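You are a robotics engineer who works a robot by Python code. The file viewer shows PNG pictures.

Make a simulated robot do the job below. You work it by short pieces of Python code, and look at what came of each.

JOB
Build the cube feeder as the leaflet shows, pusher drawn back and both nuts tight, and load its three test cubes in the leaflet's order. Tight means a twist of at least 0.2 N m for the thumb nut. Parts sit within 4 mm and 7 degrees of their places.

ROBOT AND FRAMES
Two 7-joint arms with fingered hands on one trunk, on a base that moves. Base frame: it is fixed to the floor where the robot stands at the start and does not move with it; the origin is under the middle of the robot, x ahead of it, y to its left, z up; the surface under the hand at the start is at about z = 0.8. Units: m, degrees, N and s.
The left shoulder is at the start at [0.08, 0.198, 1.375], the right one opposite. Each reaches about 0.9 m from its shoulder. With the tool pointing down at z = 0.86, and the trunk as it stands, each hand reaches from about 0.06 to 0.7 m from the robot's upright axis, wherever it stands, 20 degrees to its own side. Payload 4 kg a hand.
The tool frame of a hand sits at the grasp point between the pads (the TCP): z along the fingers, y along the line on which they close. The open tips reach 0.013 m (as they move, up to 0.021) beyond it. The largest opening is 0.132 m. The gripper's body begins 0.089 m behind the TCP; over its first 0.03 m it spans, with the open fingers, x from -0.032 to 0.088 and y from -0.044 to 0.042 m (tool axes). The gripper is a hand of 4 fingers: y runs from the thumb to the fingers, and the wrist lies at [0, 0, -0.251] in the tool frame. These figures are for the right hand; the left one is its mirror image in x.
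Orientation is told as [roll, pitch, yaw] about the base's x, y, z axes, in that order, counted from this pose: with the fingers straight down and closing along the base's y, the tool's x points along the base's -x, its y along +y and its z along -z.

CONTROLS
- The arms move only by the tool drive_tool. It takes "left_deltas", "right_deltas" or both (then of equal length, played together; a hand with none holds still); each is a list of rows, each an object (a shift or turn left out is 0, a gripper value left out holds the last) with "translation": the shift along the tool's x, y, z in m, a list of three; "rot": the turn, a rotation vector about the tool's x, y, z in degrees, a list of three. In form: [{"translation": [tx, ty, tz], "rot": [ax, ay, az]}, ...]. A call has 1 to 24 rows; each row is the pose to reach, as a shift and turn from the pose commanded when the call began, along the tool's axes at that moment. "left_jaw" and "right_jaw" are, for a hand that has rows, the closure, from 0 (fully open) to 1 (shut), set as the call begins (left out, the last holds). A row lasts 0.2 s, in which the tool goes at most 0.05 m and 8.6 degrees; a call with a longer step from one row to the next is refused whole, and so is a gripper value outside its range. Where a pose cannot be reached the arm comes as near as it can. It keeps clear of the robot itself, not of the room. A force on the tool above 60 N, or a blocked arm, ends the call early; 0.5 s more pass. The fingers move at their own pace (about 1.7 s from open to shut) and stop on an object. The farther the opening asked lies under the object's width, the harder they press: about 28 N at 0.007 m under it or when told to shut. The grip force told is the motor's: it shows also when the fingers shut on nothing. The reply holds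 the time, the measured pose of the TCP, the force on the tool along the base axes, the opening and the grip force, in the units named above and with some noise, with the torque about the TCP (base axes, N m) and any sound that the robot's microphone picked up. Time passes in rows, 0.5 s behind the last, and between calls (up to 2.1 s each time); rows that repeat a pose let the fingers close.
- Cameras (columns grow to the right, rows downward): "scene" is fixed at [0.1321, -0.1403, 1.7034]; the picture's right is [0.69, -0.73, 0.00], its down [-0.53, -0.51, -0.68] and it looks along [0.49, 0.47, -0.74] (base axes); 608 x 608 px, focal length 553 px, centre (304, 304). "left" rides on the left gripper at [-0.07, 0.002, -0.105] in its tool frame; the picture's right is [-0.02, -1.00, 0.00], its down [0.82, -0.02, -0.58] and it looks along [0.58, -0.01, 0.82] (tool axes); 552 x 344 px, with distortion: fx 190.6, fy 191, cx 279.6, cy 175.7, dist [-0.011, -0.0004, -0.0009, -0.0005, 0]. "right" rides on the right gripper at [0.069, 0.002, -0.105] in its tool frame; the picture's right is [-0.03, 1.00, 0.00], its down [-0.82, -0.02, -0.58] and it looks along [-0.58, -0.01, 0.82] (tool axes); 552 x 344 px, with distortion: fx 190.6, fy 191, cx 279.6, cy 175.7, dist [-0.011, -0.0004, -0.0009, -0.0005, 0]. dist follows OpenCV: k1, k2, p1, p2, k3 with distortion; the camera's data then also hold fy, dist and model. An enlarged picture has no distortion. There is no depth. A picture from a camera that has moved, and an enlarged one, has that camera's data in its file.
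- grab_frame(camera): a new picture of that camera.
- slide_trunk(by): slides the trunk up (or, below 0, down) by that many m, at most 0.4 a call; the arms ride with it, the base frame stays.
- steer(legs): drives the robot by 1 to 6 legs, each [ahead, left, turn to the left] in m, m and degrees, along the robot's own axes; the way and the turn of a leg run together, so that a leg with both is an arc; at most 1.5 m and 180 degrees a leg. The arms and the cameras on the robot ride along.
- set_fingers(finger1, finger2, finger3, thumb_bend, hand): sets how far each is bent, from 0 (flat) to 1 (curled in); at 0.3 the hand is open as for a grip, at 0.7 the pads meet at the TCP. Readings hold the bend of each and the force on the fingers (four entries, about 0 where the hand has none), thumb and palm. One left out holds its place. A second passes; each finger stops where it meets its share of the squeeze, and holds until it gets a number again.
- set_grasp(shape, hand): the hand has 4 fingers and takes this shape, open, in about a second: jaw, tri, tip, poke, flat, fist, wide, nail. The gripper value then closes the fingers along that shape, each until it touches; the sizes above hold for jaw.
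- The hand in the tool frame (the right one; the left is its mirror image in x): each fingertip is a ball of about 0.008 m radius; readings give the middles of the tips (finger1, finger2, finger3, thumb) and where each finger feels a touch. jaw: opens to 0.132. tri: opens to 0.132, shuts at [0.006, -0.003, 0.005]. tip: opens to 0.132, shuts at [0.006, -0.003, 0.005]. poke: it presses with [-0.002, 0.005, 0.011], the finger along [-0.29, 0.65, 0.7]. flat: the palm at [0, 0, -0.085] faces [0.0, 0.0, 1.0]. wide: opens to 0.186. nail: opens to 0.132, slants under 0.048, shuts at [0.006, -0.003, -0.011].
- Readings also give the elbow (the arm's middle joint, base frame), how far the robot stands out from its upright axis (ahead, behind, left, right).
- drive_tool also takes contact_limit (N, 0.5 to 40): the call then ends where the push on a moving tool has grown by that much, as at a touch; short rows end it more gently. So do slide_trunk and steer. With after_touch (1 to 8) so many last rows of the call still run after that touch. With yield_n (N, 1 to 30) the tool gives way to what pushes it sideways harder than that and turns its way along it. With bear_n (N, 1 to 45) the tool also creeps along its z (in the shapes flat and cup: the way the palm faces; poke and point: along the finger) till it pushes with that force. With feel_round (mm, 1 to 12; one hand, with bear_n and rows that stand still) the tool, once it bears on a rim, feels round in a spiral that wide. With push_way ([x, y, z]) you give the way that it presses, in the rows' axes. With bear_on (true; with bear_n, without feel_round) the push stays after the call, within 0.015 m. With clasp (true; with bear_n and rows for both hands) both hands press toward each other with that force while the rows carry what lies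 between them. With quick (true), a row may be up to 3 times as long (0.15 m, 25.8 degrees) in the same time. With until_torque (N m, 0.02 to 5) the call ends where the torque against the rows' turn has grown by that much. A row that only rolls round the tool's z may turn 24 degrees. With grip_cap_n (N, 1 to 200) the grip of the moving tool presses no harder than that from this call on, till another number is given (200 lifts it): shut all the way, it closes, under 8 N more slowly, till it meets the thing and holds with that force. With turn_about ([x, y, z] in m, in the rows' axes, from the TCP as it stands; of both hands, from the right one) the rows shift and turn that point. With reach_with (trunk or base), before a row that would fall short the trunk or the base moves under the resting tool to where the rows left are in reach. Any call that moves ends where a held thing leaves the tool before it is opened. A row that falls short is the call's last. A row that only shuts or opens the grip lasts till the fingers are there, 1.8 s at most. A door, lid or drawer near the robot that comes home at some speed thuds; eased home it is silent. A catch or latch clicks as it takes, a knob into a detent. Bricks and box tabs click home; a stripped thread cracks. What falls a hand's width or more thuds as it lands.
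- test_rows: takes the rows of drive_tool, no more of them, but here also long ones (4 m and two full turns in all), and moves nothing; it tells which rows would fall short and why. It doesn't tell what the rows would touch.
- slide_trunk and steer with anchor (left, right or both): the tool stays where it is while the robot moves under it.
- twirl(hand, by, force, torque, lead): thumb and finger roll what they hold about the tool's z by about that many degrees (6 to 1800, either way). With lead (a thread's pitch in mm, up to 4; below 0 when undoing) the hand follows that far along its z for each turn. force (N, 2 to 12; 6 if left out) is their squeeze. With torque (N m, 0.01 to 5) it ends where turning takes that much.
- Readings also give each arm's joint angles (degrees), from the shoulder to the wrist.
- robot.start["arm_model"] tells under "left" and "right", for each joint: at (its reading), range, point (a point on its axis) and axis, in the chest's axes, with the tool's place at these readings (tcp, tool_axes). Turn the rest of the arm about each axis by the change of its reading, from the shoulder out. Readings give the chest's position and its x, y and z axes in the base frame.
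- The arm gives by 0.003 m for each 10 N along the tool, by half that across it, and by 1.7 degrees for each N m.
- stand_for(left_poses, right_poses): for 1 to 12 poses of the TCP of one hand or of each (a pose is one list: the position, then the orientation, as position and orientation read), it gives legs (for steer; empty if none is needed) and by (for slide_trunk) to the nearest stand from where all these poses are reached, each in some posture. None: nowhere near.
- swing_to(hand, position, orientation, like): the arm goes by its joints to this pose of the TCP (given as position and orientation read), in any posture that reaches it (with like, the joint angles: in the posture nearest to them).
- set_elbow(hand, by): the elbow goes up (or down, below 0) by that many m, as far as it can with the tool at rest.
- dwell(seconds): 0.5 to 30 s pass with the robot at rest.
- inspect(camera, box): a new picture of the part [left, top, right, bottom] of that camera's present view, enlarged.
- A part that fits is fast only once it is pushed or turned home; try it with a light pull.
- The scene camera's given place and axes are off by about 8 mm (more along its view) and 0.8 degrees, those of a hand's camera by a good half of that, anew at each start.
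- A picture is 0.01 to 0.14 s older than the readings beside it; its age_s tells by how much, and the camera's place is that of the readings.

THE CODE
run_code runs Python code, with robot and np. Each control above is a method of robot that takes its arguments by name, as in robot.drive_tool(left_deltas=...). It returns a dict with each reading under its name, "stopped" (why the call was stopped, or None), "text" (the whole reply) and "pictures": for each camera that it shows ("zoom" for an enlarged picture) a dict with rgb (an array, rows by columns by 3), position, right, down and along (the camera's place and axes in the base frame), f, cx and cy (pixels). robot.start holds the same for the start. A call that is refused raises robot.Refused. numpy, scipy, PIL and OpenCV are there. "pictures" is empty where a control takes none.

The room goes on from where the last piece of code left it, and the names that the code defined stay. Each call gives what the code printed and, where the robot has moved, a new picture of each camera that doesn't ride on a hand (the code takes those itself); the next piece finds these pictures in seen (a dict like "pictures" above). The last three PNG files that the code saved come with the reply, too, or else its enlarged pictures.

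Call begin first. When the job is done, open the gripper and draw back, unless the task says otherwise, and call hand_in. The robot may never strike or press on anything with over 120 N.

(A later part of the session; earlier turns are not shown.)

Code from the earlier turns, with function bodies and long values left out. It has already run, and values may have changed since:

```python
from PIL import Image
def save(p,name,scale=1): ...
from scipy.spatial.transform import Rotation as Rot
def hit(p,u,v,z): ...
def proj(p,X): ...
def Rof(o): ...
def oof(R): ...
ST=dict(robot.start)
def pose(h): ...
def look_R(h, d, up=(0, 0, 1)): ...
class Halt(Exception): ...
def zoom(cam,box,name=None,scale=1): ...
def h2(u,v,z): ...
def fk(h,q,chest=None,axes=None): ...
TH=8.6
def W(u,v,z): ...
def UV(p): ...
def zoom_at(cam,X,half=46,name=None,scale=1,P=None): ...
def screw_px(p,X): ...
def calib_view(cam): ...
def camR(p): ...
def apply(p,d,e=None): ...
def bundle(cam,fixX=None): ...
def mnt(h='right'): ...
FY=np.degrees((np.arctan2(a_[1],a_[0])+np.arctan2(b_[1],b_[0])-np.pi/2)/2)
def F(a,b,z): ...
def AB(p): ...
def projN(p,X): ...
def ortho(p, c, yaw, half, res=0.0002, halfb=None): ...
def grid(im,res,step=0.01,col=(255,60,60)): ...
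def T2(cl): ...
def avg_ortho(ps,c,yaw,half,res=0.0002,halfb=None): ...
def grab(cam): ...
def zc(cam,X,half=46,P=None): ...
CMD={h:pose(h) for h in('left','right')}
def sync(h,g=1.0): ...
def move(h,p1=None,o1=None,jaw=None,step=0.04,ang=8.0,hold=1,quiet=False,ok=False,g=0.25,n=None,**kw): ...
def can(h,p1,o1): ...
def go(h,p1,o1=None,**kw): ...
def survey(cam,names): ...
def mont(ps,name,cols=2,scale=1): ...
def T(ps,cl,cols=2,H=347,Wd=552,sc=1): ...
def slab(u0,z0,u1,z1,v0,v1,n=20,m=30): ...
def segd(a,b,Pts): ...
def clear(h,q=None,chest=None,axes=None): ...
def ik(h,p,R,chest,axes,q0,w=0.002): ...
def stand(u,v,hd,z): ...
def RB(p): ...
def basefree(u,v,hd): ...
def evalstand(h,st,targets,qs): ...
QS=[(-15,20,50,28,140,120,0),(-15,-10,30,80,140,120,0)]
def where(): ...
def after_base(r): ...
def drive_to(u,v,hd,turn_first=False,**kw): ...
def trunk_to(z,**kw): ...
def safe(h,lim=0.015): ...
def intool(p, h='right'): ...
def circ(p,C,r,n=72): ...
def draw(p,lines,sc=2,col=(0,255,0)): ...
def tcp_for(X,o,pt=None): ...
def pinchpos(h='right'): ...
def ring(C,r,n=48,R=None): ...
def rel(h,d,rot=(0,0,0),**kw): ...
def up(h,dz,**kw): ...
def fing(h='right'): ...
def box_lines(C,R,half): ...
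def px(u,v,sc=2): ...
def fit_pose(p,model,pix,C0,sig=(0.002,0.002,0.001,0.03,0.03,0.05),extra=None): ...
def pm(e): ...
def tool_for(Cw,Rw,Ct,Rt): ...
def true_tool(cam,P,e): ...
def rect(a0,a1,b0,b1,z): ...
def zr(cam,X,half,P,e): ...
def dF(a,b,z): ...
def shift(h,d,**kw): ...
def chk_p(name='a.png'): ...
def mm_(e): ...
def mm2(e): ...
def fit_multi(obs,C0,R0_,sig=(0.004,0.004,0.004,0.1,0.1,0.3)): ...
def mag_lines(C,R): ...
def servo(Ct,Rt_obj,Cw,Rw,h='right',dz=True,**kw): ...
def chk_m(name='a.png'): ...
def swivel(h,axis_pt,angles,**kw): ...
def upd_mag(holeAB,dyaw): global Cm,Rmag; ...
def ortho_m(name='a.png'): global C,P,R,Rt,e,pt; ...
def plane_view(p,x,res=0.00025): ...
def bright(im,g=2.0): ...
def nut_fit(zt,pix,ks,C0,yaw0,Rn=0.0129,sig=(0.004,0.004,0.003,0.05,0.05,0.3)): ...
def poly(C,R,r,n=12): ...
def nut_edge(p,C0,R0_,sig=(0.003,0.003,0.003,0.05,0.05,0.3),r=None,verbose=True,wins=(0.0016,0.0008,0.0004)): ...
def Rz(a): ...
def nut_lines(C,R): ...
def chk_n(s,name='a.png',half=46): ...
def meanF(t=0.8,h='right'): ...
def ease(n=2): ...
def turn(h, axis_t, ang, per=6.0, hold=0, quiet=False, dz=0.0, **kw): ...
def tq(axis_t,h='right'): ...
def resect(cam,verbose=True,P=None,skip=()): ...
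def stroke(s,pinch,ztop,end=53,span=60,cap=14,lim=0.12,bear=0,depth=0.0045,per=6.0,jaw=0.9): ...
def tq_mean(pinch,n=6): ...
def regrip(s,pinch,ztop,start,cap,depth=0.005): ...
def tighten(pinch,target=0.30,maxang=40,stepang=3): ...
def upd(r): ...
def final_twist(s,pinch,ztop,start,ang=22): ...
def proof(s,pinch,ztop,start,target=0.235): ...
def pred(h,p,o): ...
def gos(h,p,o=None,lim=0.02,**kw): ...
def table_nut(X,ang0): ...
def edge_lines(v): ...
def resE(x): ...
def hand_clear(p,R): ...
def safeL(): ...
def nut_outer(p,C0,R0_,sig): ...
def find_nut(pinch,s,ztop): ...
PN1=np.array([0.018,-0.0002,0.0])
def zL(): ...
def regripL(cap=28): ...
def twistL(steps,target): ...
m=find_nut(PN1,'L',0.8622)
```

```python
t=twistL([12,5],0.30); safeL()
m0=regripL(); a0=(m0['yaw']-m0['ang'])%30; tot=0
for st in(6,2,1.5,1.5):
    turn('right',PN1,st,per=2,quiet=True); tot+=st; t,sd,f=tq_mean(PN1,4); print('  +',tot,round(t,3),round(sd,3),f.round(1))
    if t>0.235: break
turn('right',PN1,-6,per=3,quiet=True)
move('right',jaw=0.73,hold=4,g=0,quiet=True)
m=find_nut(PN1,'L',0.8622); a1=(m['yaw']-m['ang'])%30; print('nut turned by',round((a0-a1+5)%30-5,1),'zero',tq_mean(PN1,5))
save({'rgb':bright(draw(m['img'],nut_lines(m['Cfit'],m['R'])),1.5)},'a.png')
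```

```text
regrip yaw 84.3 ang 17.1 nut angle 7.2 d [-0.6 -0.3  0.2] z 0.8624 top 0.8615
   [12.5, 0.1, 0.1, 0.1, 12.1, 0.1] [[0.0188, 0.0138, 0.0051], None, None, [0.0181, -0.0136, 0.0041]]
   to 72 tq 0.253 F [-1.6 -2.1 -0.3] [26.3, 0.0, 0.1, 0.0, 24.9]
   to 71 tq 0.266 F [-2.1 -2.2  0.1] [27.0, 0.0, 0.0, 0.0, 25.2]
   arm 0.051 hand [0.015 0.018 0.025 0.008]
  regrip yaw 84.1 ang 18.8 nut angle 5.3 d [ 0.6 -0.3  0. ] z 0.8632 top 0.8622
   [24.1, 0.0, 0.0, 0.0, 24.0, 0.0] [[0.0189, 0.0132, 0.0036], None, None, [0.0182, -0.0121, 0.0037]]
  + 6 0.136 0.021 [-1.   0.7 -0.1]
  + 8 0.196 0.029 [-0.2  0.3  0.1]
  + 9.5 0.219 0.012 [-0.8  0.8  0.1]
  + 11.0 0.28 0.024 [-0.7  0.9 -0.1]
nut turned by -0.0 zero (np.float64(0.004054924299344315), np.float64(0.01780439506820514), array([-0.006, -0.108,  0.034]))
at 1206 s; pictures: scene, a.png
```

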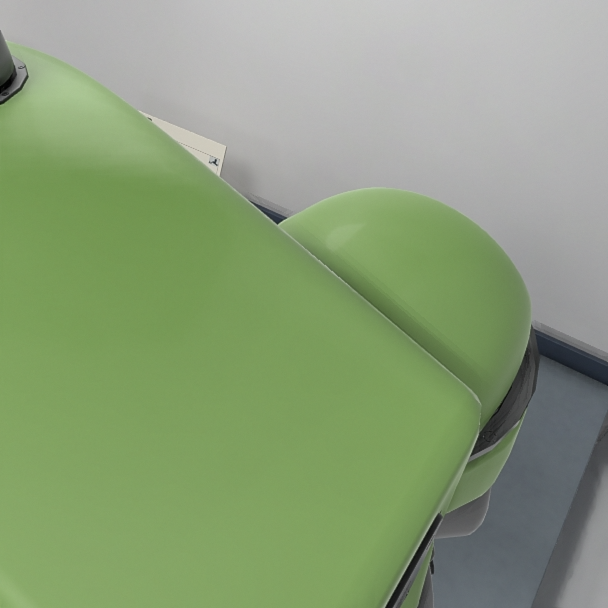

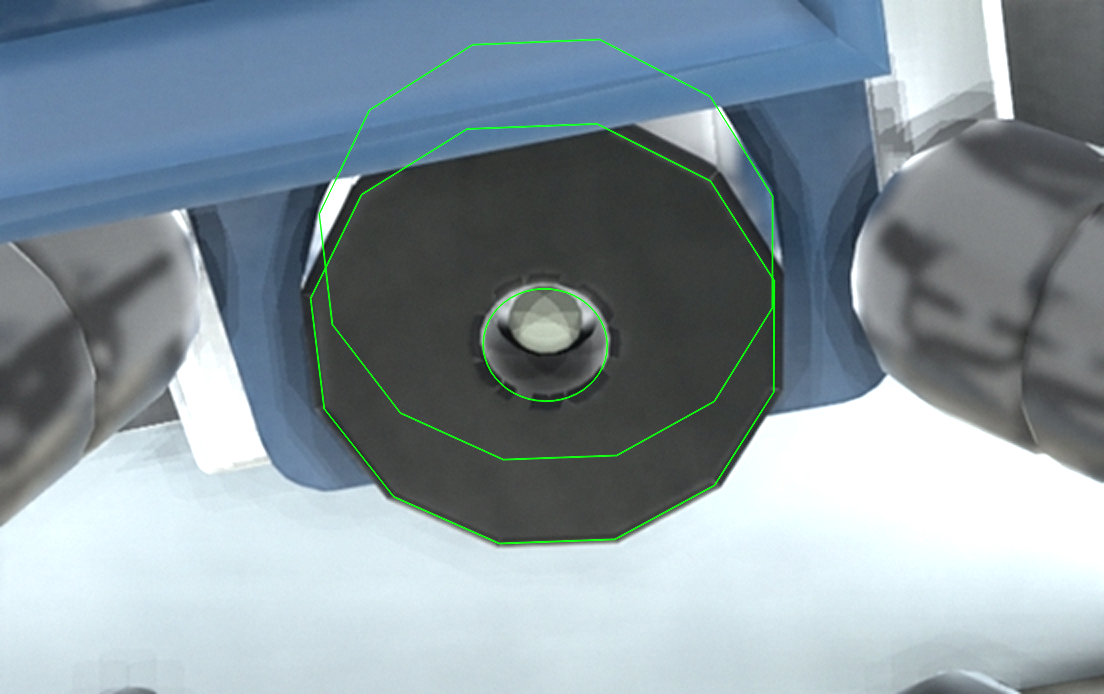

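```python
yaw=oof(CMD['right'][1])[2]-FY; turn('right',PN1,yaw-90,per=5,quiet=True)
up('right',0.10,step=0.008,contact_limit=3,quiet=True); safeL()
go('right',W(0.555,0.07,0.985),step=0.015,jaw=0.3,hold=4,quiet=True)
e,P=resect('right'); TV=[zr('right',F(-0.02,0,0.92),46,P,e)]; w1=zr('right',F(0,0,0.85),100,P,e)
go('right',W(0.55,0.08,0.985),(0,0,FY),hold=3,quiet=True); safe('right')
e,P=resect('right'); TV.append(zr('right',F(-0.02,0,0.92),46,P,e)); w2=zr('right',F(0,0,0.85),100,P,e)
mont([w1,w2],'a.png',cols=1,scale=2)
Image.fromarray(np.hstack([grid(ortho(t,F(-0.02,0,0.923),FY,0.024,0.0001)[0],0.0001) for t in TV])).save('b.png')
```

```text
arm 0.121 hand [0.024 0.023 0.037 0.047]
   resect [0, 1, 2, 3] mm [ 0.63  0.45 -0.12] deg [ 0.01 -0.05 -0.01] cost 1.4
   clear 0.081 0.354 0.147 q [-30.9, -25.1, 51.9, 87.6, 116.4, 152.4, 56.7] chest z 1.4289
   resect [0, 1, 2, 3] mm [ 0.53 -0.43 -0.21] deg [-0.04 -0.03  0.01] cost 0.9
at 1217 s; pictures: scene, a.png, b.png
```

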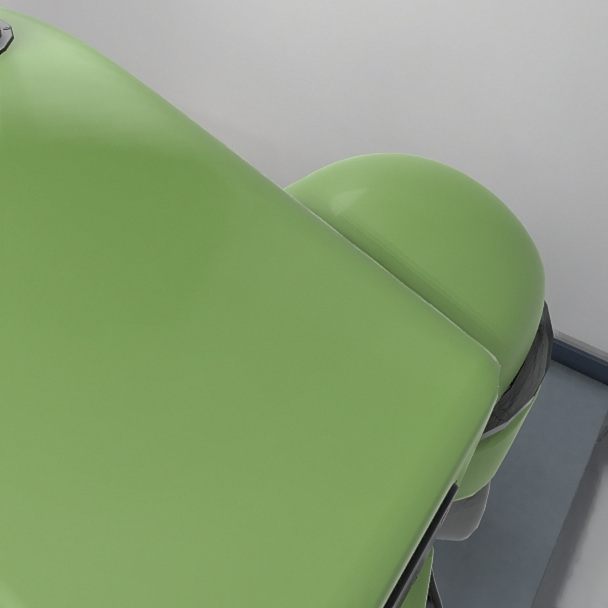

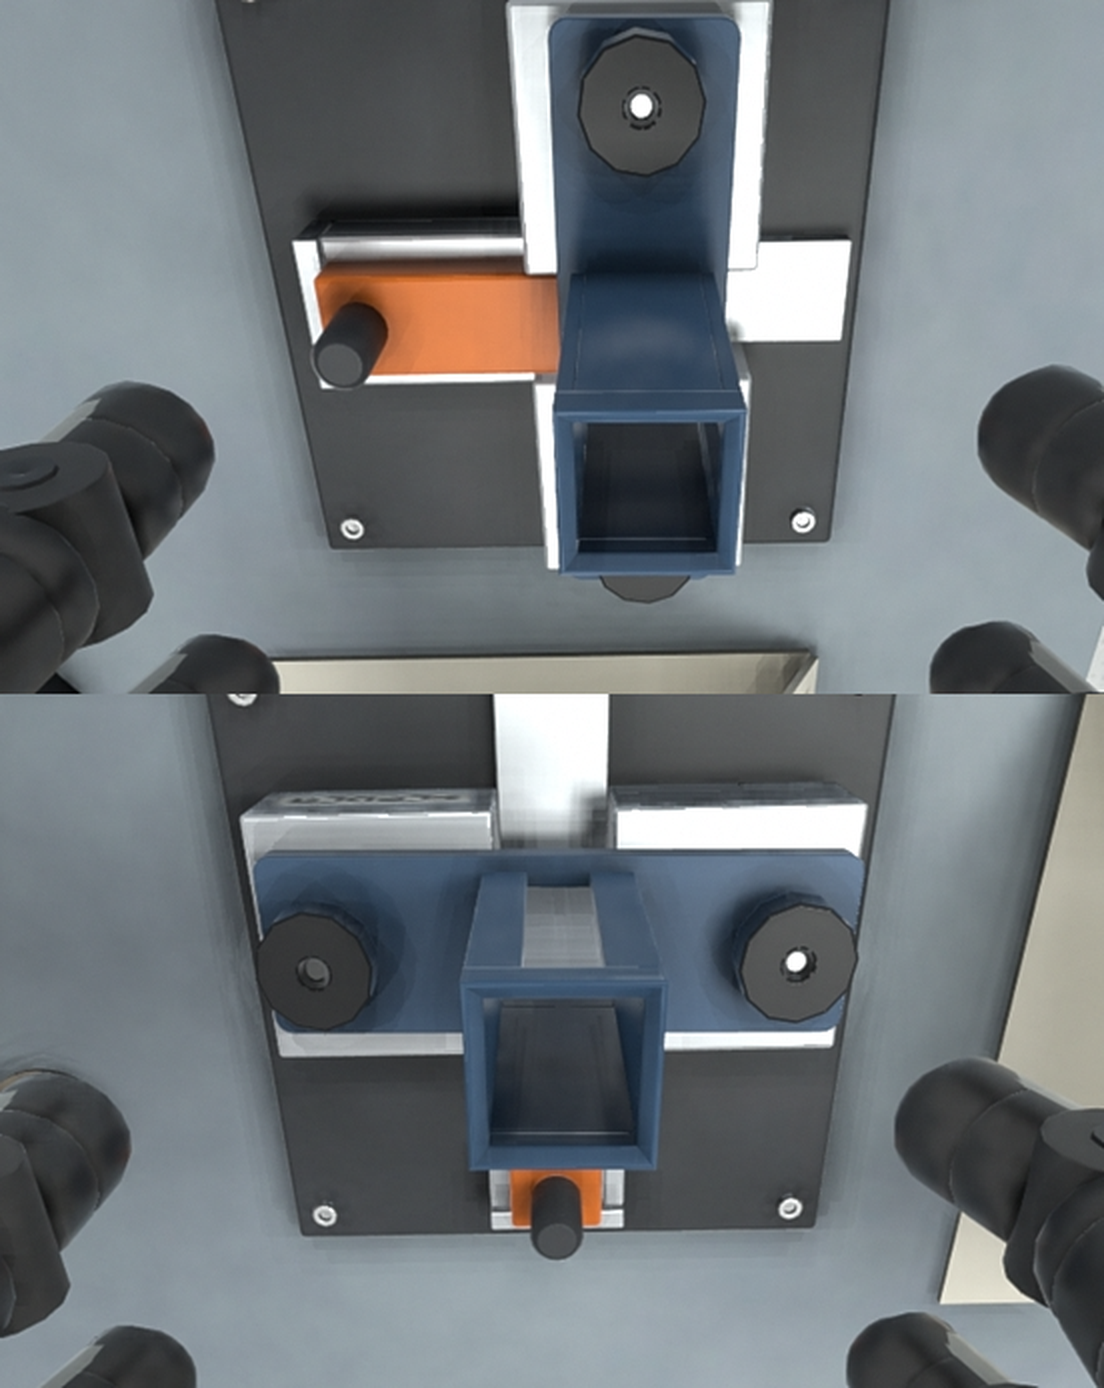

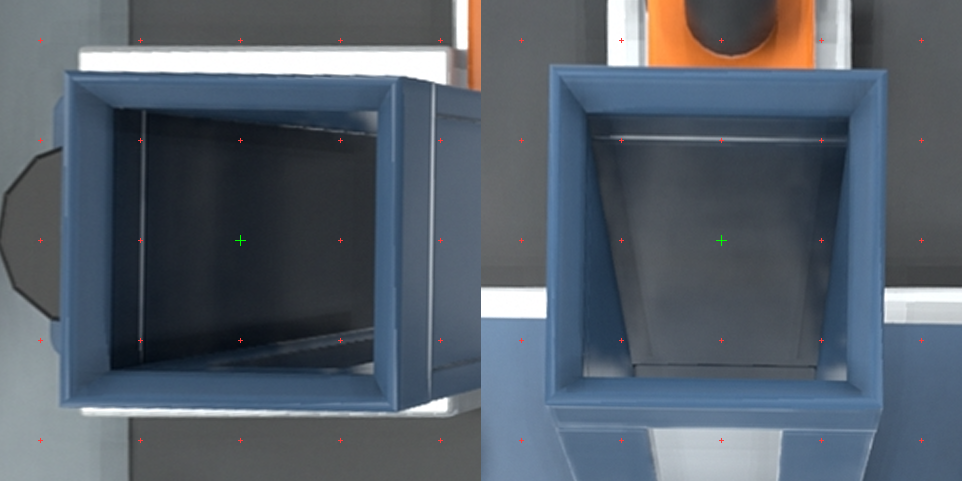

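```python
TUBE=F(-0.0201,0.00045,0.924); TY=FY-0.85
BK=W(0.7652,0.2273,0.824); YL=W(0.7497,0.4083,0.824)
for nm,X,yaws in[('black',BK,(29.8,)),('yellow',YL,(81,-9))]:
  for yw in yaws:
    o=(0,0,TH+yw); tg=[(tcp_for(X+[0,0,dz],o),Rof(o)) for dz in(-0.005,0.06)]
    print(nm,yw,hand_clear(*tg[0]),hand_clear(*tg[1]))
    for st in ([(0.28,0.08,0,1.42),(0.30,0.06,0,1.42),(0.26,0.10,0,1.42),(0.33,0.05,0,1.42)] if nm=='black' else [(0.36,0.07,7,1.40),(0.36,0.08,14,1.42),(0.345,0.09,20,1.42),(0.345,0.085,24,1.43),(0.33,0.12,20,1.42),(0.30,0.15,10,1.42)]):
        print('  ',st,np.round(basefree(*st[:3]),3),evalstand('right',st,tg,QS))
```

```text
black 29.8 [0.048 0.084 0.066 0.085] [0.079 0.1   0.069 0.085]
   (0.28, 0.08, 0, 1.42) [0.091 0.165] (np.float64(0.9), np.float64(0.036), np.float64(0.122), np.float64(0.155))
   (0.3, 0.06, 0, 1.42) [0.071 0.145] (np.float64(0.6), np.float64(0.04), np.float64(0.122), np.float64(0.135))
   (0.26, 0.1, 0, 1.42) [0.111 0.185] (np.float64(1.7), np.float64(0.031), np.float64(0.122), np.float64(0.175))
   (0.33, 0.05, 0, 1.42) [0.061 0.115] (np.float64(0.0), np.float64(0.036), np.float64(0.122), np.float64(0.125))
yellow 81 [0.016 0.061 0.071 0.057] [0.048 0.077 0.08  0.057]
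   (0.36, 0.07, 7, 1.4) [0.064 0.066] (np.float64(13.4), np.float64(0.005), np.float64(0.153), np.float64(0.156))
   (0.36, 0.08, 14, 1.42) [0.059 0.047] (np.float64(8.7), np.float64(0.018), np.float64(0.151), np.float64(0.18))
   (0.345, 0.09, 20, 1.42) [0.058 0.045] (np.float64(3.4), np.float64(0.025), np.float64(0.15), np.float64(0.203))
   (0.345, 0.085, 24, 1.43) [0.048 0.034] (np.float64(2.7), np.float64(0.029), np.float64(0.15), np.float64(0.209))
   (0.33, 0.12, 20, 1.42) [0.057 0.06 ] (np.float64(0.0), np.float64(0.017), np.float64(0.15), np.float64(0.233))
   (0.3, 0.15, 10, 1.42) [0.046 0.118] (np.float64(5.3), np.float64(0.012), np.float64(0.15), np.float64(0.241))
yellow -9 [0.051 0.082 0.052 0.072] [0.081 0.098 0.061 0.072]
   (0.36, 0.07, 7, 1.4) [0.064 0.066] (np.float64(10.8), np.float64(0.016), np.float64(0.137), np.float64(0.156))
   (0.36, 0.08, 14, 1.42) [0.059 0.047] (np.float64(6.1), np.float64(0.029), np.float64(0.136), np.float64(0.18))
   (0.345, 0.09, 20, 1.42) [0.058 0.045] (np.float64(1.1), np.float64(0.034), np.float64(0.136), np.float64(0.203))
   (0.345, 0.085, 24, 1.43) [0.048 0.034] (np.float64(0.3), np.float64(0.035), np.float64(0.136), np.float64(0.209))
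   (0.33, 0.12, 20, 1.42) [0.057 0.06 ] (np.float64(0.0), np.float64(0.01), np.float64(0.136), np.float64(0.233))
   (0.3, 0.15, 10, 1.42) [0.046 0.118] (np.float64(3.7), np.float64(0.021), np.float64(0.136), np.float64(0.241))
at 1217 s; pictures: none, as the robot has not moved
```

```python
import inspect as _i
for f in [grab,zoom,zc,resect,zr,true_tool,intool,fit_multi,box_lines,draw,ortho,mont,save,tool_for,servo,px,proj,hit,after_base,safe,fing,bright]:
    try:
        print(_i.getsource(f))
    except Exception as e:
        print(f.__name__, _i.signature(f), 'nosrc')
print(where(), UV(pose('right')[0]), oof(pose('right')[1]))
print({k:ST[k] for k in ST if 'right' in k})
```

```text
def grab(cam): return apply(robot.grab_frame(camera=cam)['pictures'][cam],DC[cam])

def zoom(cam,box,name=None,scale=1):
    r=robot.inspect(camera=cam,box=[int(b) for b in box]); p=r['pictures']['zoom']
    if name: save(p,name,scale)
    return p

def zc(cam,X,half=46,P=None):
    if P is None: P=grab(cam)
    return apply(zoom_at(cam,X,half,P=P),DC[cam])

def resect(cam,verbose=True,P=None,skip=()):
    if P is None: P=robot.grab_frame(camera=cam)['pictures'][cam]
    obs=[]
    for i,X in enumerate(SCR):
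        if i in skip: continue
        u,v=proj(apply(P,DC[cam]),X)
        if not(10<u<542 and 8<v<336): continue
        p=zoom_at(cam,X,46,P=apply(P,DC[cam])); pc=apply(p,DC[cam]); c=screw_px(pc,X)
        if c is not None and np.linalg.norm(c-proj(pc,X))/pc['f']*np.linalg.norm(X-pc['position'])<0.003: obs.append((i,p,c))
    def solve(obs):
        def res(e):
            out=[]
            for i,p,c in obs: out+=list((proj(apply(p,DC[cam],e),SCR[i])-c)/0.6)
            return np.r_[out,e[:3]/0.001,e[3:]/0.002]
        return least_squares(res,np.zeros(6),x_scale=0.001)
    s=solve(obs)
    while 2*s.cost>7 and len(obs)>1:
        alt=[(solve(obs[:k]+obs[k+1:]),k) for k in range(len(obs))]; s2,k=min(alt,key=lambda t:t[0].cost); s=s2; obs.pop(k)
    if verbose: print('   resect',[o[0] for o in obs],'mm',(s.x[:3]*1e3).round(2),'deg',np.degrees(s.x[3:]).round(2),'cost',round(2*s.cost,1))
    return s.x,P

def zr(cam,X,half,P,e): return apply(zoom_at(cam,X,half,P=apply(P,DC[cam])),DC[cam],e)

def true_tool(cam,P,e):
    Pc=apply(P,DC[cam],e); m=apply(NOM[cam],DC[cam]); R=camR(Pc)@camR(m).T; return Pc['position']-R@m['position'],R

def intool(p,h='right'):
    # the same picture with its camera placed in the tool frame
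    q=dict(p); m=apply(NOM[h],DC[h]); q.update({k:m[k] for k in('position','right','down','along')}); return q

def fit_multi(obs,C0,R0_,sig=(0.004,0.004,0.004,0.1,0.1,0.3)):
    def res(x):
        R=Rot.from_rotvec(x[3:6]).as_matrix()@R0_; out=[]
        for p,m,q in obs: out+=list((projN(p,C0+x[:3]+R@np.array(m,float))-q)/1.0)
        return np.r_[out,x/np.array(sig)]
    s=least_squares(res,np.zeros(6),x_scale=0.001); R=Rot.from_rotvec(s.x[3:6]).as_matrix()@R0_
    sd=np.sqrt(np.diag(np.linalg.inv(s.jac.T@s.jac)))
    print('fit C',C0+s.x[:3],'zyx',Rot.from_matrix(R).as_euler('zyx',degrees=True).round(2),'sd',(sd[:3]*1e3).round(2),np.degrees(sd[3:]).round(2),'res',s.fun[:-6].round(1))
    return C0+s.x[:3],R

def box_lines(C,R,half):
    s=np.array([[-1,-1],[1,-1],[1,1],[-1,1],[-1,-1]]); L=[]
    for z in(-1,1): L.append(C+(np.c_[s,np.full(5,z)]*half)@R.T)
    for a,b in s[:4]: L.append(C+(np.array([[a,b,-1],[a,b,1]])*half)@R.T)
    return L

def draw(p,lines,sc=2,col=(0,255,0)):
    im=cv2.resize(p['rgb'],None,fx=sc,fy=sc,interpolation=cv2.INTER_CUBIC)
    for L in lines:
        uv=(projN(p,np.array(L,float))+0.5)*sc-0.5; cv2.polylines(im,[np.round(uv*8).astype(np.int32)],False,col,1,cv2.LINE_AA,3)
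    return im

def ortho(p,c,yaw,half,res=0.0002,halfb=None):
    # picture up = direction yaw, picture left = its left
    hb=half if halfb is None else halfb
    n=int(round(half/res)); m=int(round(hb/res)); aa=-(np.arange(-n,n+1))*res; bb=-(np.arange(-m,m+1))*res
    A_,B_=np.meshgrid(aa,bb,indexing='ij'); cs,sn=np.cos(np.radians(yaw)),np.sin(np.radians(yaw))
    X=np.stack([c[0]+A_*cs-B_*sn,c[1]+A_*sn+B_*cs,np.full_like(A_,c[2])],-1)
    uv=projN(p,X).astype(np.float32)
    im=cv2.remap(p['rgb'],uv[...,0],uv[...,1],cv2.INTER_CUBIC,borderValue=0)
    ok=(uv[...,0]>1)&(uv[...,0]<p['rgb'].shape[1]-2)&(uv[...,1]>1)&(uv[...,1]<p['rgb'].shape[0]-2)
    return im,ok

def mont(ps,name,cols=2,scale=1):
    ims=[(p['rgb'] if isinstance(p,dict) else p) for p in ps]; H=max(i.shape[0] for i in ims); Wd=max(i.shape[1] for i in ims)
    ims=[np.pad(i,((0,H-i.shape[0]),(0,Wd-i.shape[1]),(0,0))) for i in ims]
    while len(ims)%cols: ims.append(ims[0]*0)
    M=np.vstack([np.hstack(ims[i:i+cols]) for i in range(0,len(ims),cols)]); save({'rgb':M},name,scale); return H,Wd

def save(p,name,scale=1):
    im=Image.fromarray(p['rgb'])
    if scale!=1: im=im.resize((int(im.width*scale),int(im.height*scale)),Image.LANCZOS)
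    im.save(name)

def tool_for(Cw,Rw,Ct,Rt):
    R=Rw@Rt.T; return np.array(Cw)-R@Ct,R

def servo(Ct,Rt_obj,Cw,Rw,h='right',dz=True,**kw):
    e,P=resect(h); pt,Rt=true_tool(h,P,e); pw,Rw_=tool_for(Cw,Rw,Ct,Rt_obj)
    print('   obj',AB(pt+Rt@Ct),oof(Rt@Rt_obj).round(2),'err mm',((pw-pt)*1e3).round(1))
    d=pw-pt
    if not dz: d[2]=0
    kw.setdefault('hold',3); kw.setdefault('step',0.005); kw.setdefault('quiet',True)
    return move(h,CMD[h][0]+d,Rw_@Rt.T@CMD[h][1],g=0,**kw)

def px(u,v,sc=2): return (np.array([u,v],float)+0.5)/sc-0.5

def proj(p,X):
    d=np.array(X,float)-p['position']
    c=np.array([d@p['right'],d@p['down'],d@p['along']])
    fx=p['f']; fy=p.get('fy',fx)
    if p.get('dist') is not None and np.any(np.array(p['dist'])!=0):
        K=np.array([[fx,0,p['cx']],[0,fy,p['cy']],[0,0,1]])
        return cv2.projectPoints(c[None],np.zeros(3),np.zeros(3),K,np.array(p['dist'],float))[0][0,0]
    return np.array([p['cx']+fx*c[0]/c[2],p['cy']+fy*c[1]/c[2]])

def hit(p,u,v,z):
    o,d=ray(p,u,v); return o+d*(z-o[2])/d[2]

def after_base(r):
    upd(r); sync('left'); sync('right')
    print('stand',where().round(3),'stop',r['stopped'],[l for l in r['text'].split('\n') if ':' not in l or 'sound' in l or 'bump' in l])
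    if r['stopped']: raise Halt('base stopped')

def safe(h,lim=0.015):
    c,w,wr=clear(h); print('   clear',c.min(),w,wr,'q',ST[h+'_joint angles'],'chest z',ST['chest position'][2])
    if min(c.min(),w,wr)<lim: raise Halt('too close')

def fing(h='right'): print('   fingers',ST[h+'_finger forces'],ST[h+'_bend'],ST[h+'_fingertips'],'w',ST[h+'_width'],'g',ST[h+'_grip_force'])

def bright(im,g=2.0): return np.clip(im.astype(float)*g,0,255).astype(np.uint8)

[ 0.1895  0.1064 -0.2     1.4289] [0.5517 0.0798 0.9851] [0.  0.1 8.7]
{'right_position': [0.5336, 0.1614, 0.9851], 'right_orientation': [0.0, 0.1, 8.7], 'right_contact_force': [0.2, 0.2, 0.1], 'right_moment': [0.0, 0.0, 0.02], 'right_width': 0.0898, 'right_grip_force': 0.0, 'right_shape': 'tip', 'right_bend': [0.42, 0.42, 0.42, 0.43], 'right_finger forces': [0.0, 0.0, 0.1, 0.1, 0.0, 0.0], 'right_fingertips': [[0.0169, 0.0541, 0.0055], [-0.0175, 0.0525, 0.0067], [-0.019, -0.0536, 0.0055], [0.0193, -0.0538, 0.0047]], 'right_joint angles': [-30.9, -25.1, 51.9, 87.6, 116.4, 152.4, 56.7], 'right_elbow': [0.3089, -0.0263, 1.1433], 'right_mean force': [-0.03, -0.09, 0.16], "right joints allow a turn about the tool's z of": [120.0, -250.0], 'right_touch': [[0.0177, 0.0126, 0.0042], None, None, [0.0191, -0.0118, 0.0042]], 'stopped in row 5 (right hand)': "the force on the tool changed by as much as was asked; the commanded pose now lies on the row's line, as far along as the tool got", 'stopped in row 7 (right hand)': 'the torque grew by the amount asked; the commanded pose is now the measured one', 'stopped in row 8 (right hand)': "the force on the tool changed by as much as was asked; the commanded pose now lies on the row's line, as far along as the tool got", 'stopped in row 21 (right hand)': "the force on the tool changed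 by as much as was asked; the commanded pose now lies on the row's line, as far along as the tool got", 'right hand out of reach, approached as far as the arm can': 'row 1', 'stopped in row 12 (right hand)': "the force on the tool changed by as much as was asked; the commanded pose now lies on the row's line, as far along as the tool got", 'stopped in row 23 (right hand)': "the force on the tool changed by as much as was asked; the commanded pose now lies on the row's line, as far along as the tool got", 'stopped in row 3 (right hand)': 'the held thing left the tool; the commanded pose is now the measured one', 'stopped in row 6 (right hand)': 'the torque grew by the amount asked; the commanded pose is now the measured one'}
at 1217 s; pictures: none, as the robot has not moved
```

```python
print(basefree(0.31,0.055,0))
move('right',pose('right')[0]+[0,0,0.01],[0,0,FY],quiet=True)
drive_to(0.31,0.055,0)
safe('right')
print(UV(pose('left')[0]),UV(pose('right')[0]))
oB=[0,0,TH+29.8]
for z in (0.99,0.92,0.87,0.824):
    p=tcp_for([BK[0],BK[1],z-0.005],oB); print(z,pred('right',p,oB),hand_clear(p,Rof(oB)))
```

```text
(np.float64(0.066), np.float64(0.135))
stand [ 0.312  0.057 -0.4    1.428] stop None []
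   clear 0.123 0.232 0.095 q [-30.9, -26.1, 55.0, 86.4, 114.4, 154.7, 54.6] chest z 1.4285
[0.4104 0.6354 0.9366] [0.6724 0.029  0.9955]
0.99 (np.float64(0.0), np.float64(0.054), np.float64(0.122)) [0.093 0.092 0.049 0.098]
0.92 (np.float64(0.0), np.float64(0.053), np.float64(0.122)) [0.095 0.093 0.054 0.085]
0.87 (np.float64(0.0), np.float64(0.051), np.float64(0.122)) [0.069 0.107 0.078 0.085]
0.824 (np.float64(0.7), np.float64(0.042), np.float64(0.123)) [0.048 0.084 0.066 0.085]
at 1221 s; pictures: scene
```

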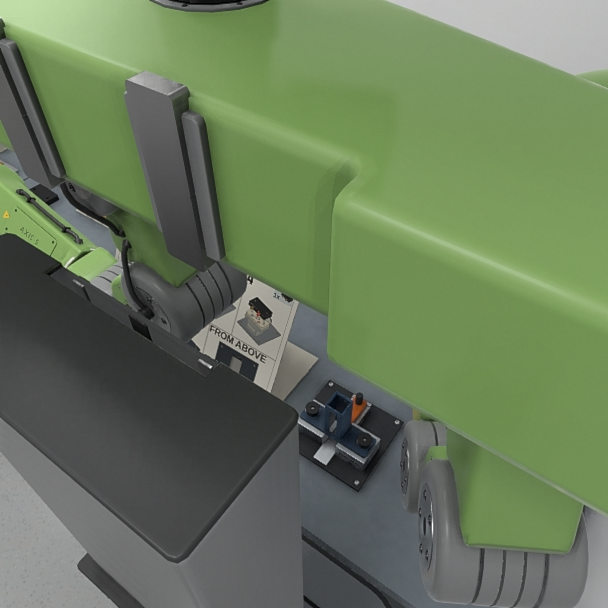

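```python
gos('right',W(0.74,0.09,0.99),[0,0,TH+20])
gos('right',tcp_for([BK[0],BK[1],0.96],oB),oB)
gos('right',tcp_for([BK[0],BK[1],0.90],oB),oB,hold=2)
P=grab('right')
RB=Rz(TH+29.8); CB=np.array([BK[0],BK[1],0.812])
save({'rgb':draw(P,box_lines(CB,RB,np.full(3,0.012)))},'a.png')
Z1=zc('right',CB,40,P)
save({'rgb':bright(draw(Z1,box_lines(CB,RB,np.full(3,0.012))),1.6)},'b.png')
print(Z1['rgb'].shape)
```

```text
clear 0.095 0.168 0.122 q [-33.6, -5.8, 47.6, 70.1, 121.2, 146.3, 44.4] chest z 1.4295
   clear 0.044 0.126 0.132 q [-44.0, 28.9, 21.5, 49.3, 137.3, 123.5, 61.0] chest z 1.4291
   clear 0.056 0.126 0.132 q [-44.1, 33.4, 11.6, 44.6, 145.4, 108.7, 69.1] chest z 1.4291
(347, 552, 3)
at 1224 s; pictures: scene, a.png, b.png
```

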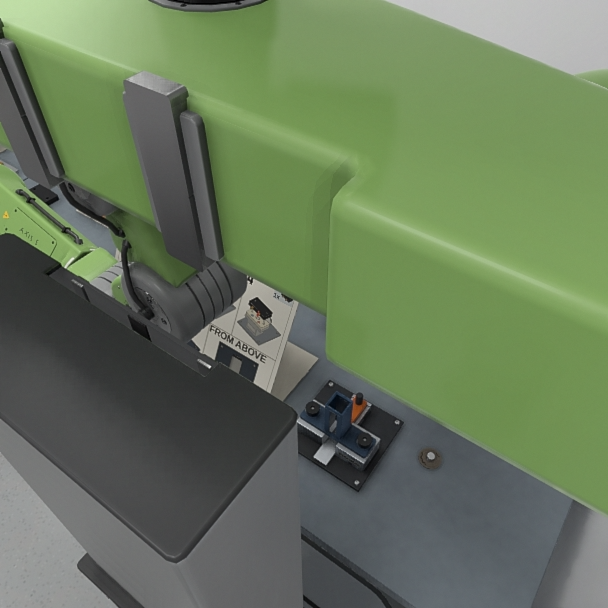

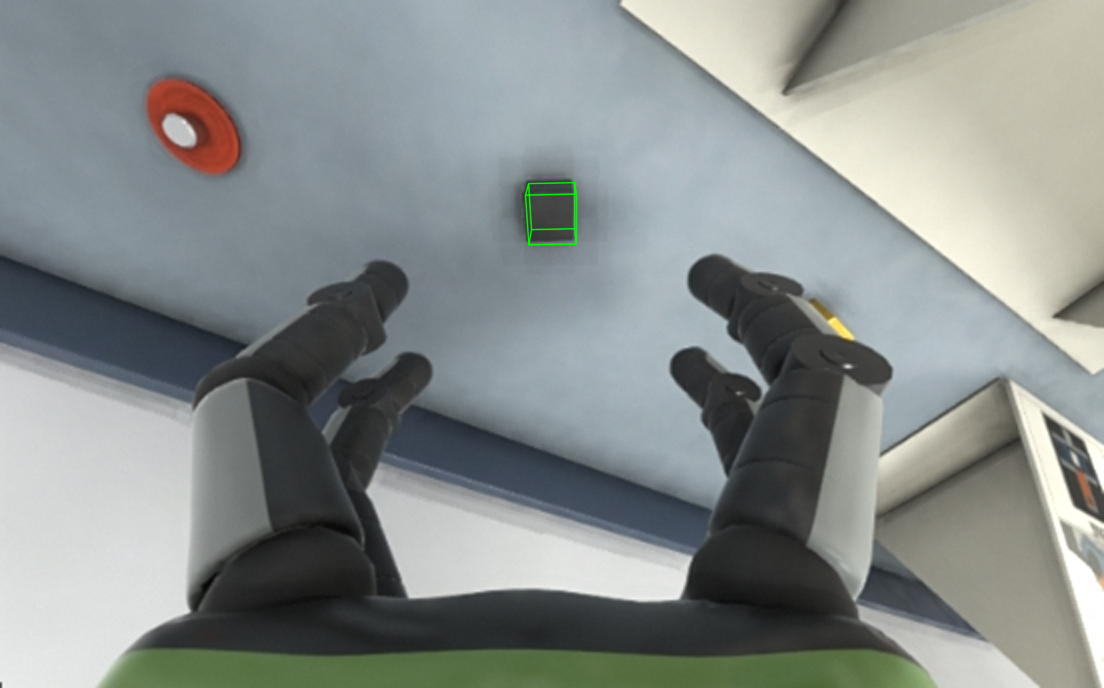

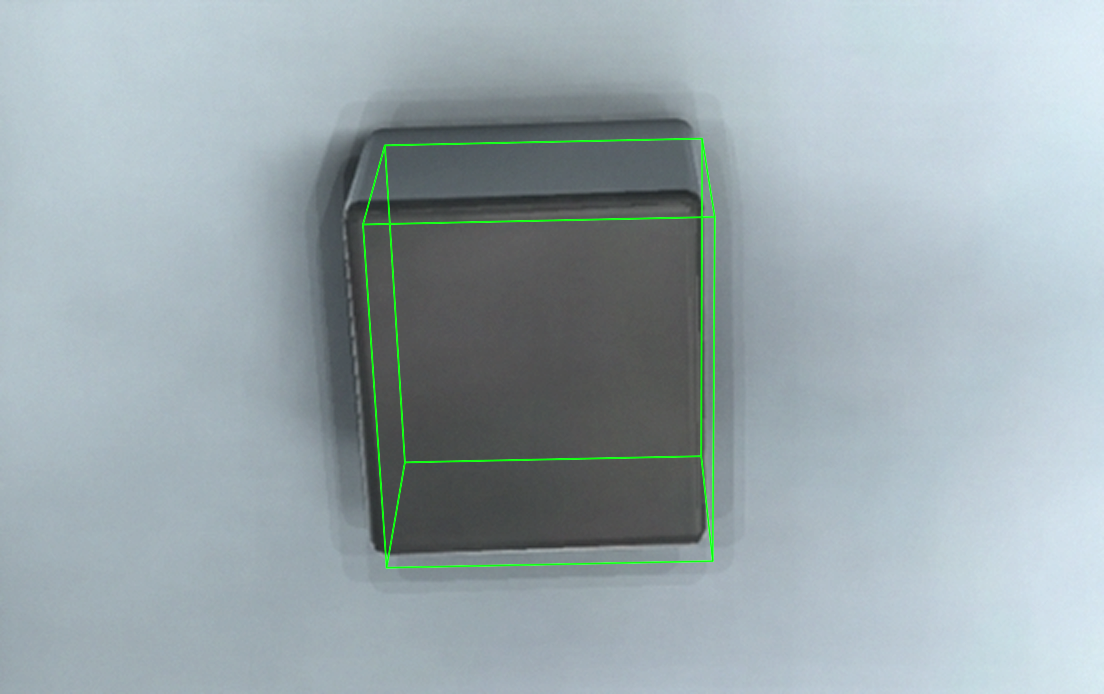

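```python
h_=0.012
obs=[(Z1,(-h_,-h_,h_),px(343,201)),(Z1,(-h_,h_,h_),px(701,188)),(Z1,(h_,h_,h_),px(709,542)),(Z1,(h_,-h_,h_),px(371,554)),(Z1,(-h_,-h_,-h_),px(367,128)),(Z1,(-h_,h_,-h_),px(691,117))]
CB,RB=fit_multi(obs,CB,RB,sig=(0.004,0.004,0.0007,0.003,0.003,0.3))
print(UV(CB))
yB=Rot.from_matrix(RB).as_euler('zyx',degrees=True)[0]; oB=[0,0,yB]
gos('right',tcp_for([CB[0],CB[1],0.845],oB),oB,jaw=0.66,hold=6,step=0.015,contact_limit=5)
fing()
P=grab('right')
Z2=zc('right',CB,70,P)
save({'rgb':bright(draw(Z2,box_lines(CB,RB,np.full(3,0.012))),1.6)},'b.png')
print(pose('right')[0],CMD['right'][0])
```

```text
fit C [0.7217 0.3374 0.8136] zyx [39.25 -0.14  0.12] sd [0.12 0.09 0.47] [0.15 0.15 0.21] res [ 0.7  1.3 -0.2  1.2 -2.2 -0.5  1.7 -0.7  0.7 -0.6 -0.9 -1.2]
[0.764  0.2257 0.8136]
   clear 0.043 0.123 0.133 q [-43.9, 41.9, 0.8, 34.2, 152.9, 91.9, 75.5] chest z 1.428
   fingers [0.0, 0.0, 0.0, 0.0, 0.1, 0.1] [0.57, 0.56, 0.57, 0.56] [[0.0181, 0.0294, 0.0048], [-0.0178, 0.0316, 0.0056], [-0.0184, -0.03, 0.0049], [0.0192, -0.0291, 0.0046]] w 0.0445 g 0.0
[0.7368 0.3488 0.8491] [0.7359 0.3488 0.8498]
at 1228 s; pictures: scene, b.png
```

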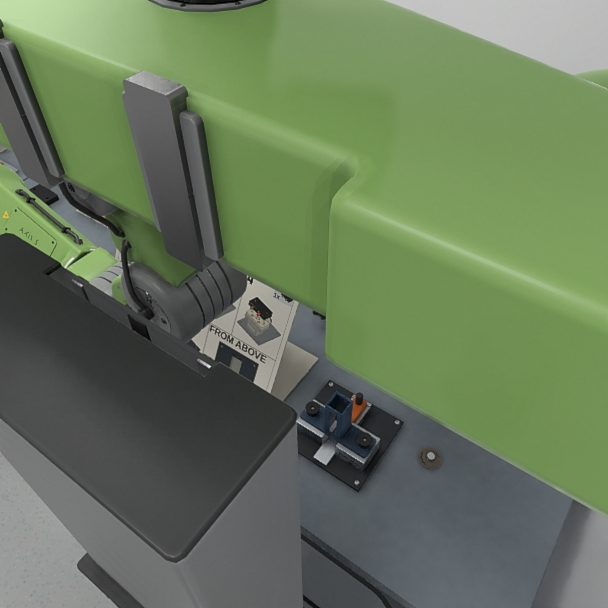

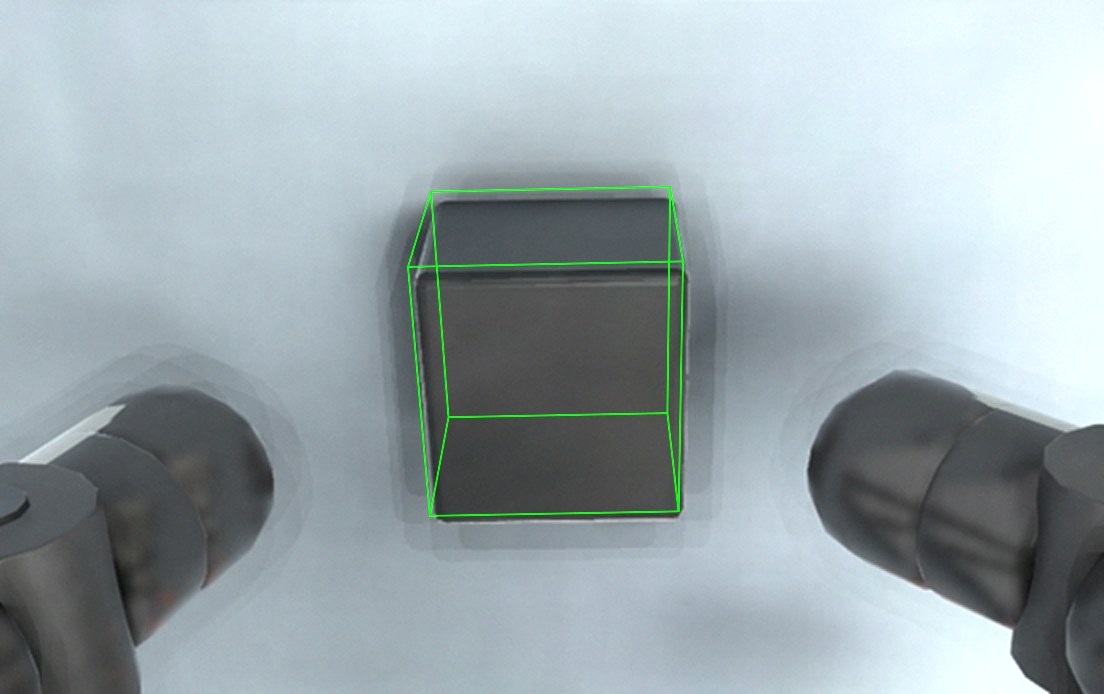

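```python
RT0=np.diag([-1.,1,-1])   # upright cube in tool frame
def cube_tool(Z,tl,tr,br,bl,btl=None,btr=None,C0=(0.018,0,0.03),sig=(0.005,0.005,0.01,0.01,0.01,0.3)):
    T=intool2(Z)
    obs=[(T,(-h_,-h_,h_),px(*tl)),(T,(-h_,h_,h_),px(*tr)),(T,(h_,h_,h_),px(*br)),(T,(h_,-h_,h_),px(*bl))]
    if btl: obs.append((T,(-h_,-h_,-h_),px(*btl)))
    if btr: obs.append((T,(-h_,h_,-h_),px(*btr)))
    return fit_multi(obs,np.array(C0,float),RT0,sig)
def intool2(Z,P_=None):
    P_=P if P_ is None else P_
    T=intool(P_); M=camR(T)@camR(P_).T
    q=dict(Z); q['position']=T['position']
    for k in('right','down','along'): q[k]=M@Z[k]
    return q
print(np.linalg.norm(P['position']-Z2['position']))
Ct,Rt=cube_tool(Z2,(414,273),(691,268),(685,517),(434,522),(436,202),(674,198))
print(Ct, Rot.from_matrix(Rt@RT0.T).as_rotvec(degrees=True))
```

```text
0.0
fit C [0.0179 0.     0.035 ] zyx [ 179.74    0.99 -179.59] sd [0.23 0.09 0.62] [0.35 0.35 0.31] res [ 0.5  0.3 -0.9  0.3 -0.6  0.7  0.7  0.3  0.2 -0.8  0.3 -1. ]
[0.0179 0.     0.035 ] [ 0.4037 -0.9948  0.2613]
at 1228 s; pictures: none, as the robot has not moved
```

```python
p=CMD['right'][0].copy(); p[2]=0.8242
r=gos('right',p,step=0.006,contact_limit=4,hold=2)
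print(pose('right')[0],ST['right_contact_force'])
P=grab('right'); Z2=zc('right',CB,80,P); im1=bright(Z2['rgb'],1.6)
r=move('right',jaw=0.9,grip_cap_n=14,hold=7); fing(); print(ST['right_touch'])
P=grab('right'); Z3=zc('right',CB,80,P)
mont([im1,bright(Z3['rgb'],1.6)],'a.png',cols=2)
save({'rgb':bright(draw(Z3,[]),1.6)},'b.png')
```

```text
clear 0.043 0.123 0.133 q [-44.0, 55.8, -10.2, 18.4, 159.2, 75.4, 81.7] chest z 1.4275
[0.736  0.348  0.8233] [0.0, 0.2, -0.8]
right t 1232.3 stop None pos [0.7359, 0.3495, 0.8252] ori [0.2, 0.2, 39.4] F [-0.5, -0.6, 0.8] M [0.02, -0.01, 0.01] w 0.0191 g 14.1
    right joints allow a turn about the tool's z of: [90.0, -250.0]
   fingers [12.7, 0.0, 0.1, 0.0, 12.7, 0.1] [0.64, 0.72, 0.72, 0.64] [[0.0172, 0.0184, 0.005], [-0.018, 0.007, -0.0005], [-0.0183, -0.0054, 0.0005], [0.0193, -0.0172, 0.0049]] w 0.0191 g 14.1
[[0.0178, 0.0128, 0.0049], None, None, [0.0187, -0.0124, 0.0054]]
at 1232 s; pictures: scene, a.png, b.png
```

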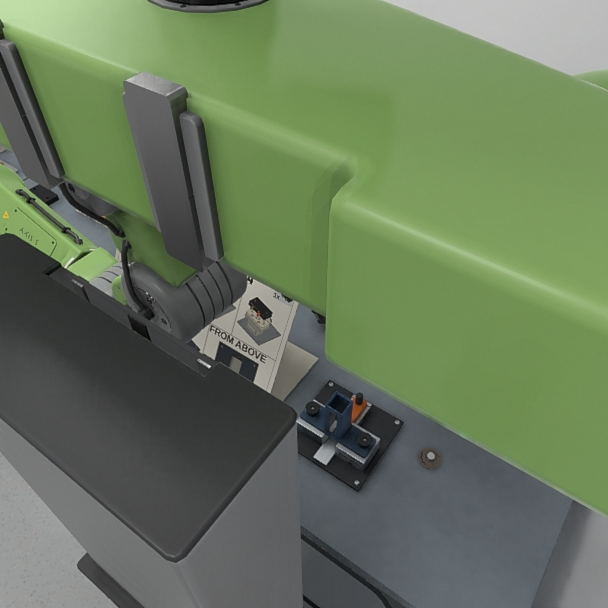

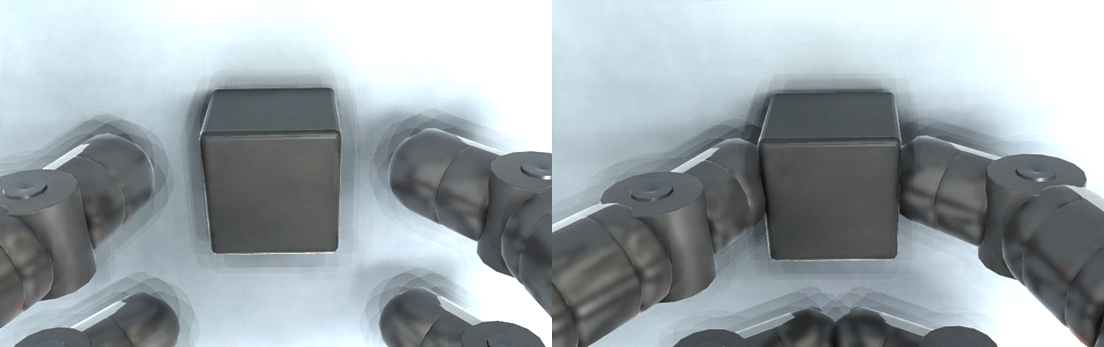

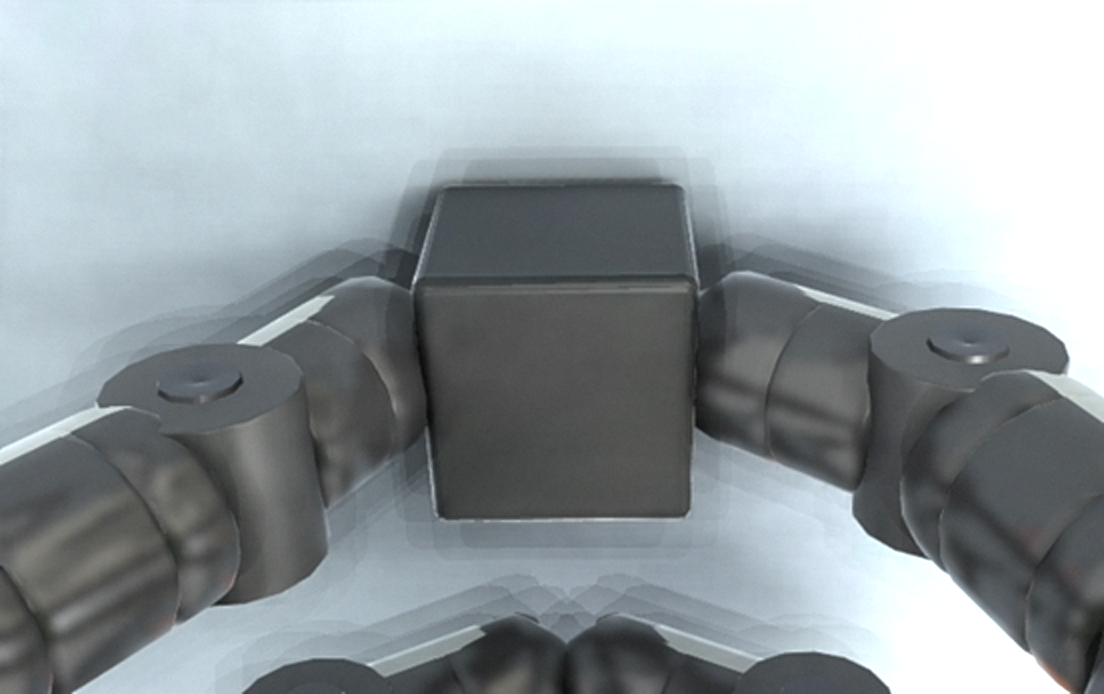

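```python
p=CMD['right'][0].copy()
gos('right',p+[0,0,0.03],step=0.008)
gos('right',p+[0,0,0.10],step=0.02)
fing()
P=grab('right'); pt,Rr=pose('right'); Z3=zc('right',pt+Rr@np.array([0.018,0,0.011]),62,P)
save({'rgb':bright(draw(Z3,[]),1.4)},'b.png')
```

```text
clear 0.044 0.124 0.133 q [-43.9, 40.7, 1.0, 37.4, 151.9, 94.5, 74.4] chest z 1.4282
   clear 0.049 0.125 0.133 q [-44.1, 32.3, 12.9, 48.4, 142.4, 114.5, 65.2] chest z 1.4282
   fingers [12.7, 0.0, 0.0, 0.0, 12.7, 0.0] [0.64, 0.72, 0.72, 0.64] [[0.0172, 0.0184, 0.005], [-0.018, 0.007, -0.0005], [-0.0183, -0.0054, 0.0005], [0.0193, -0.0172, 0.0049]] w 0.0187 g 14.3
at 1235 s; pictures: scene, b.png
```

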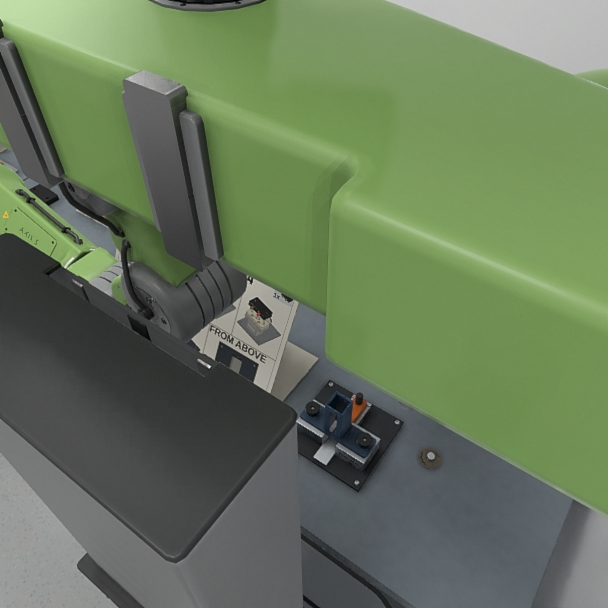

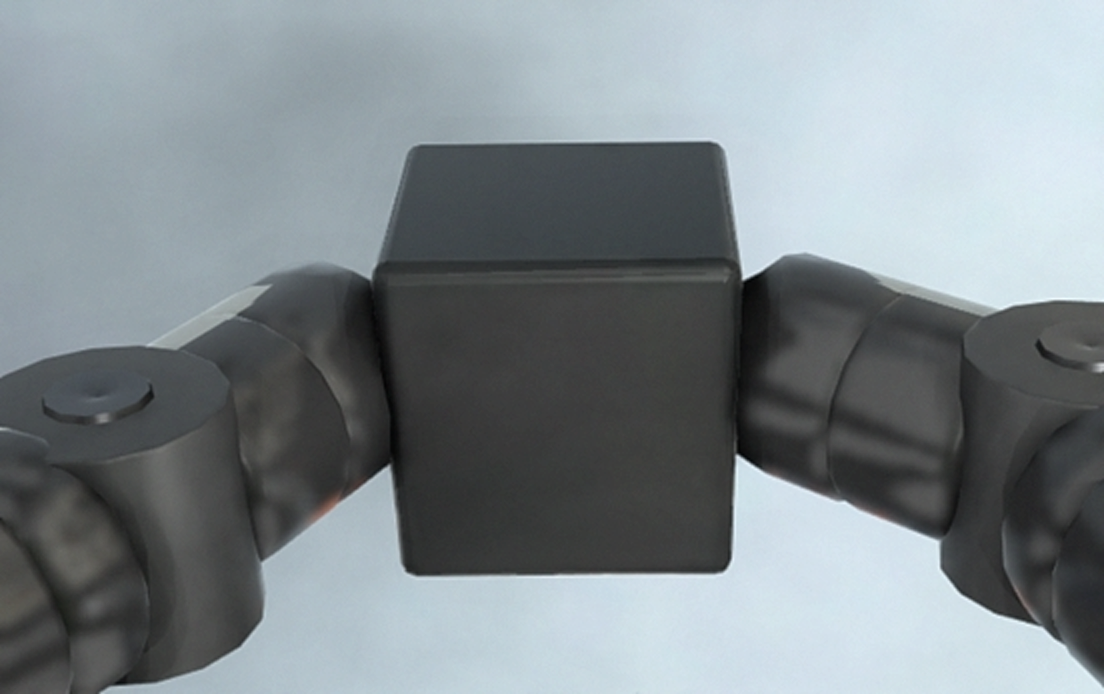

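```python
Ct,Rt=cube_tool(Z3,(372,268),(743,264),(731,573),(404,576),(410,144),(722,140),C0=(0.018,0,0.011),sig=(0.005,0.005,0.005,0.05,0.05,0.3))
print(Ct, Rot.from_matrix(Rt@RT0.T).as_rotvec(degrees=True))
gos('right',tcp_for([BK[0],BK[1],0.975],oB),oB,step=0.03)
gos('right',W(0.74,0.09,0.995),[0,0,TH+20],step=0.03)
gos('right',W(0.69,0.06,0.995),[0,0,TY],step=0.03)
drive_to(0.185,0.102,0); fing(); print(UV(pose('right')[0]))
```

```text
fit C [ 0.0181 -0.0002  0.0098] zyx [179.49  -0.62 179.97] sd [0.17 0.07 0.38] [0.34 0.33 0.26] res [ 0.8 -0.2 -0.8 -0.2 -0.2  0.4  0.3  0.4 -0.3 -0.3  0.2 -0.1]
[ 0.0181 -0.0002  0.0098] [-0.0241  0.6237  0.5067]
   clear 0.047 0.126 0.133 q [-44.4, 29.6, 20.8, 51.7, 134.4, 127.5, 57.9] chest z 1.4282
   clear 0.096 0.164 0.127 q [-33.7, -3.5, 44.3, 72.7, 117.9, 150.3, 41.3] chest z 1.4282
   clear 0.097 0.215 0.108 q [-33.8, -15.9, 47.0, 85.2, 111.9, 157.5, 55.8] chest z 1.4297
stand [ 0.18   0.101 -0.5    1.428] stop None []
   fingers [12.6, 0.0, 0.0, 0.0, 12.7, 0.1] [0.64, 0.72, 0.72, 0.64] [[0.0172, 0.0184, 0.005], [-0.018, 0.007, -0.0005], [-0.0183, -0.0054, 0.0005], [0.0193, -0.0172, 0.0049]] w 0.0187 g 13.8
[0.5646 0.1027 0.9944]
at 1242 s; pictures: scene
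```

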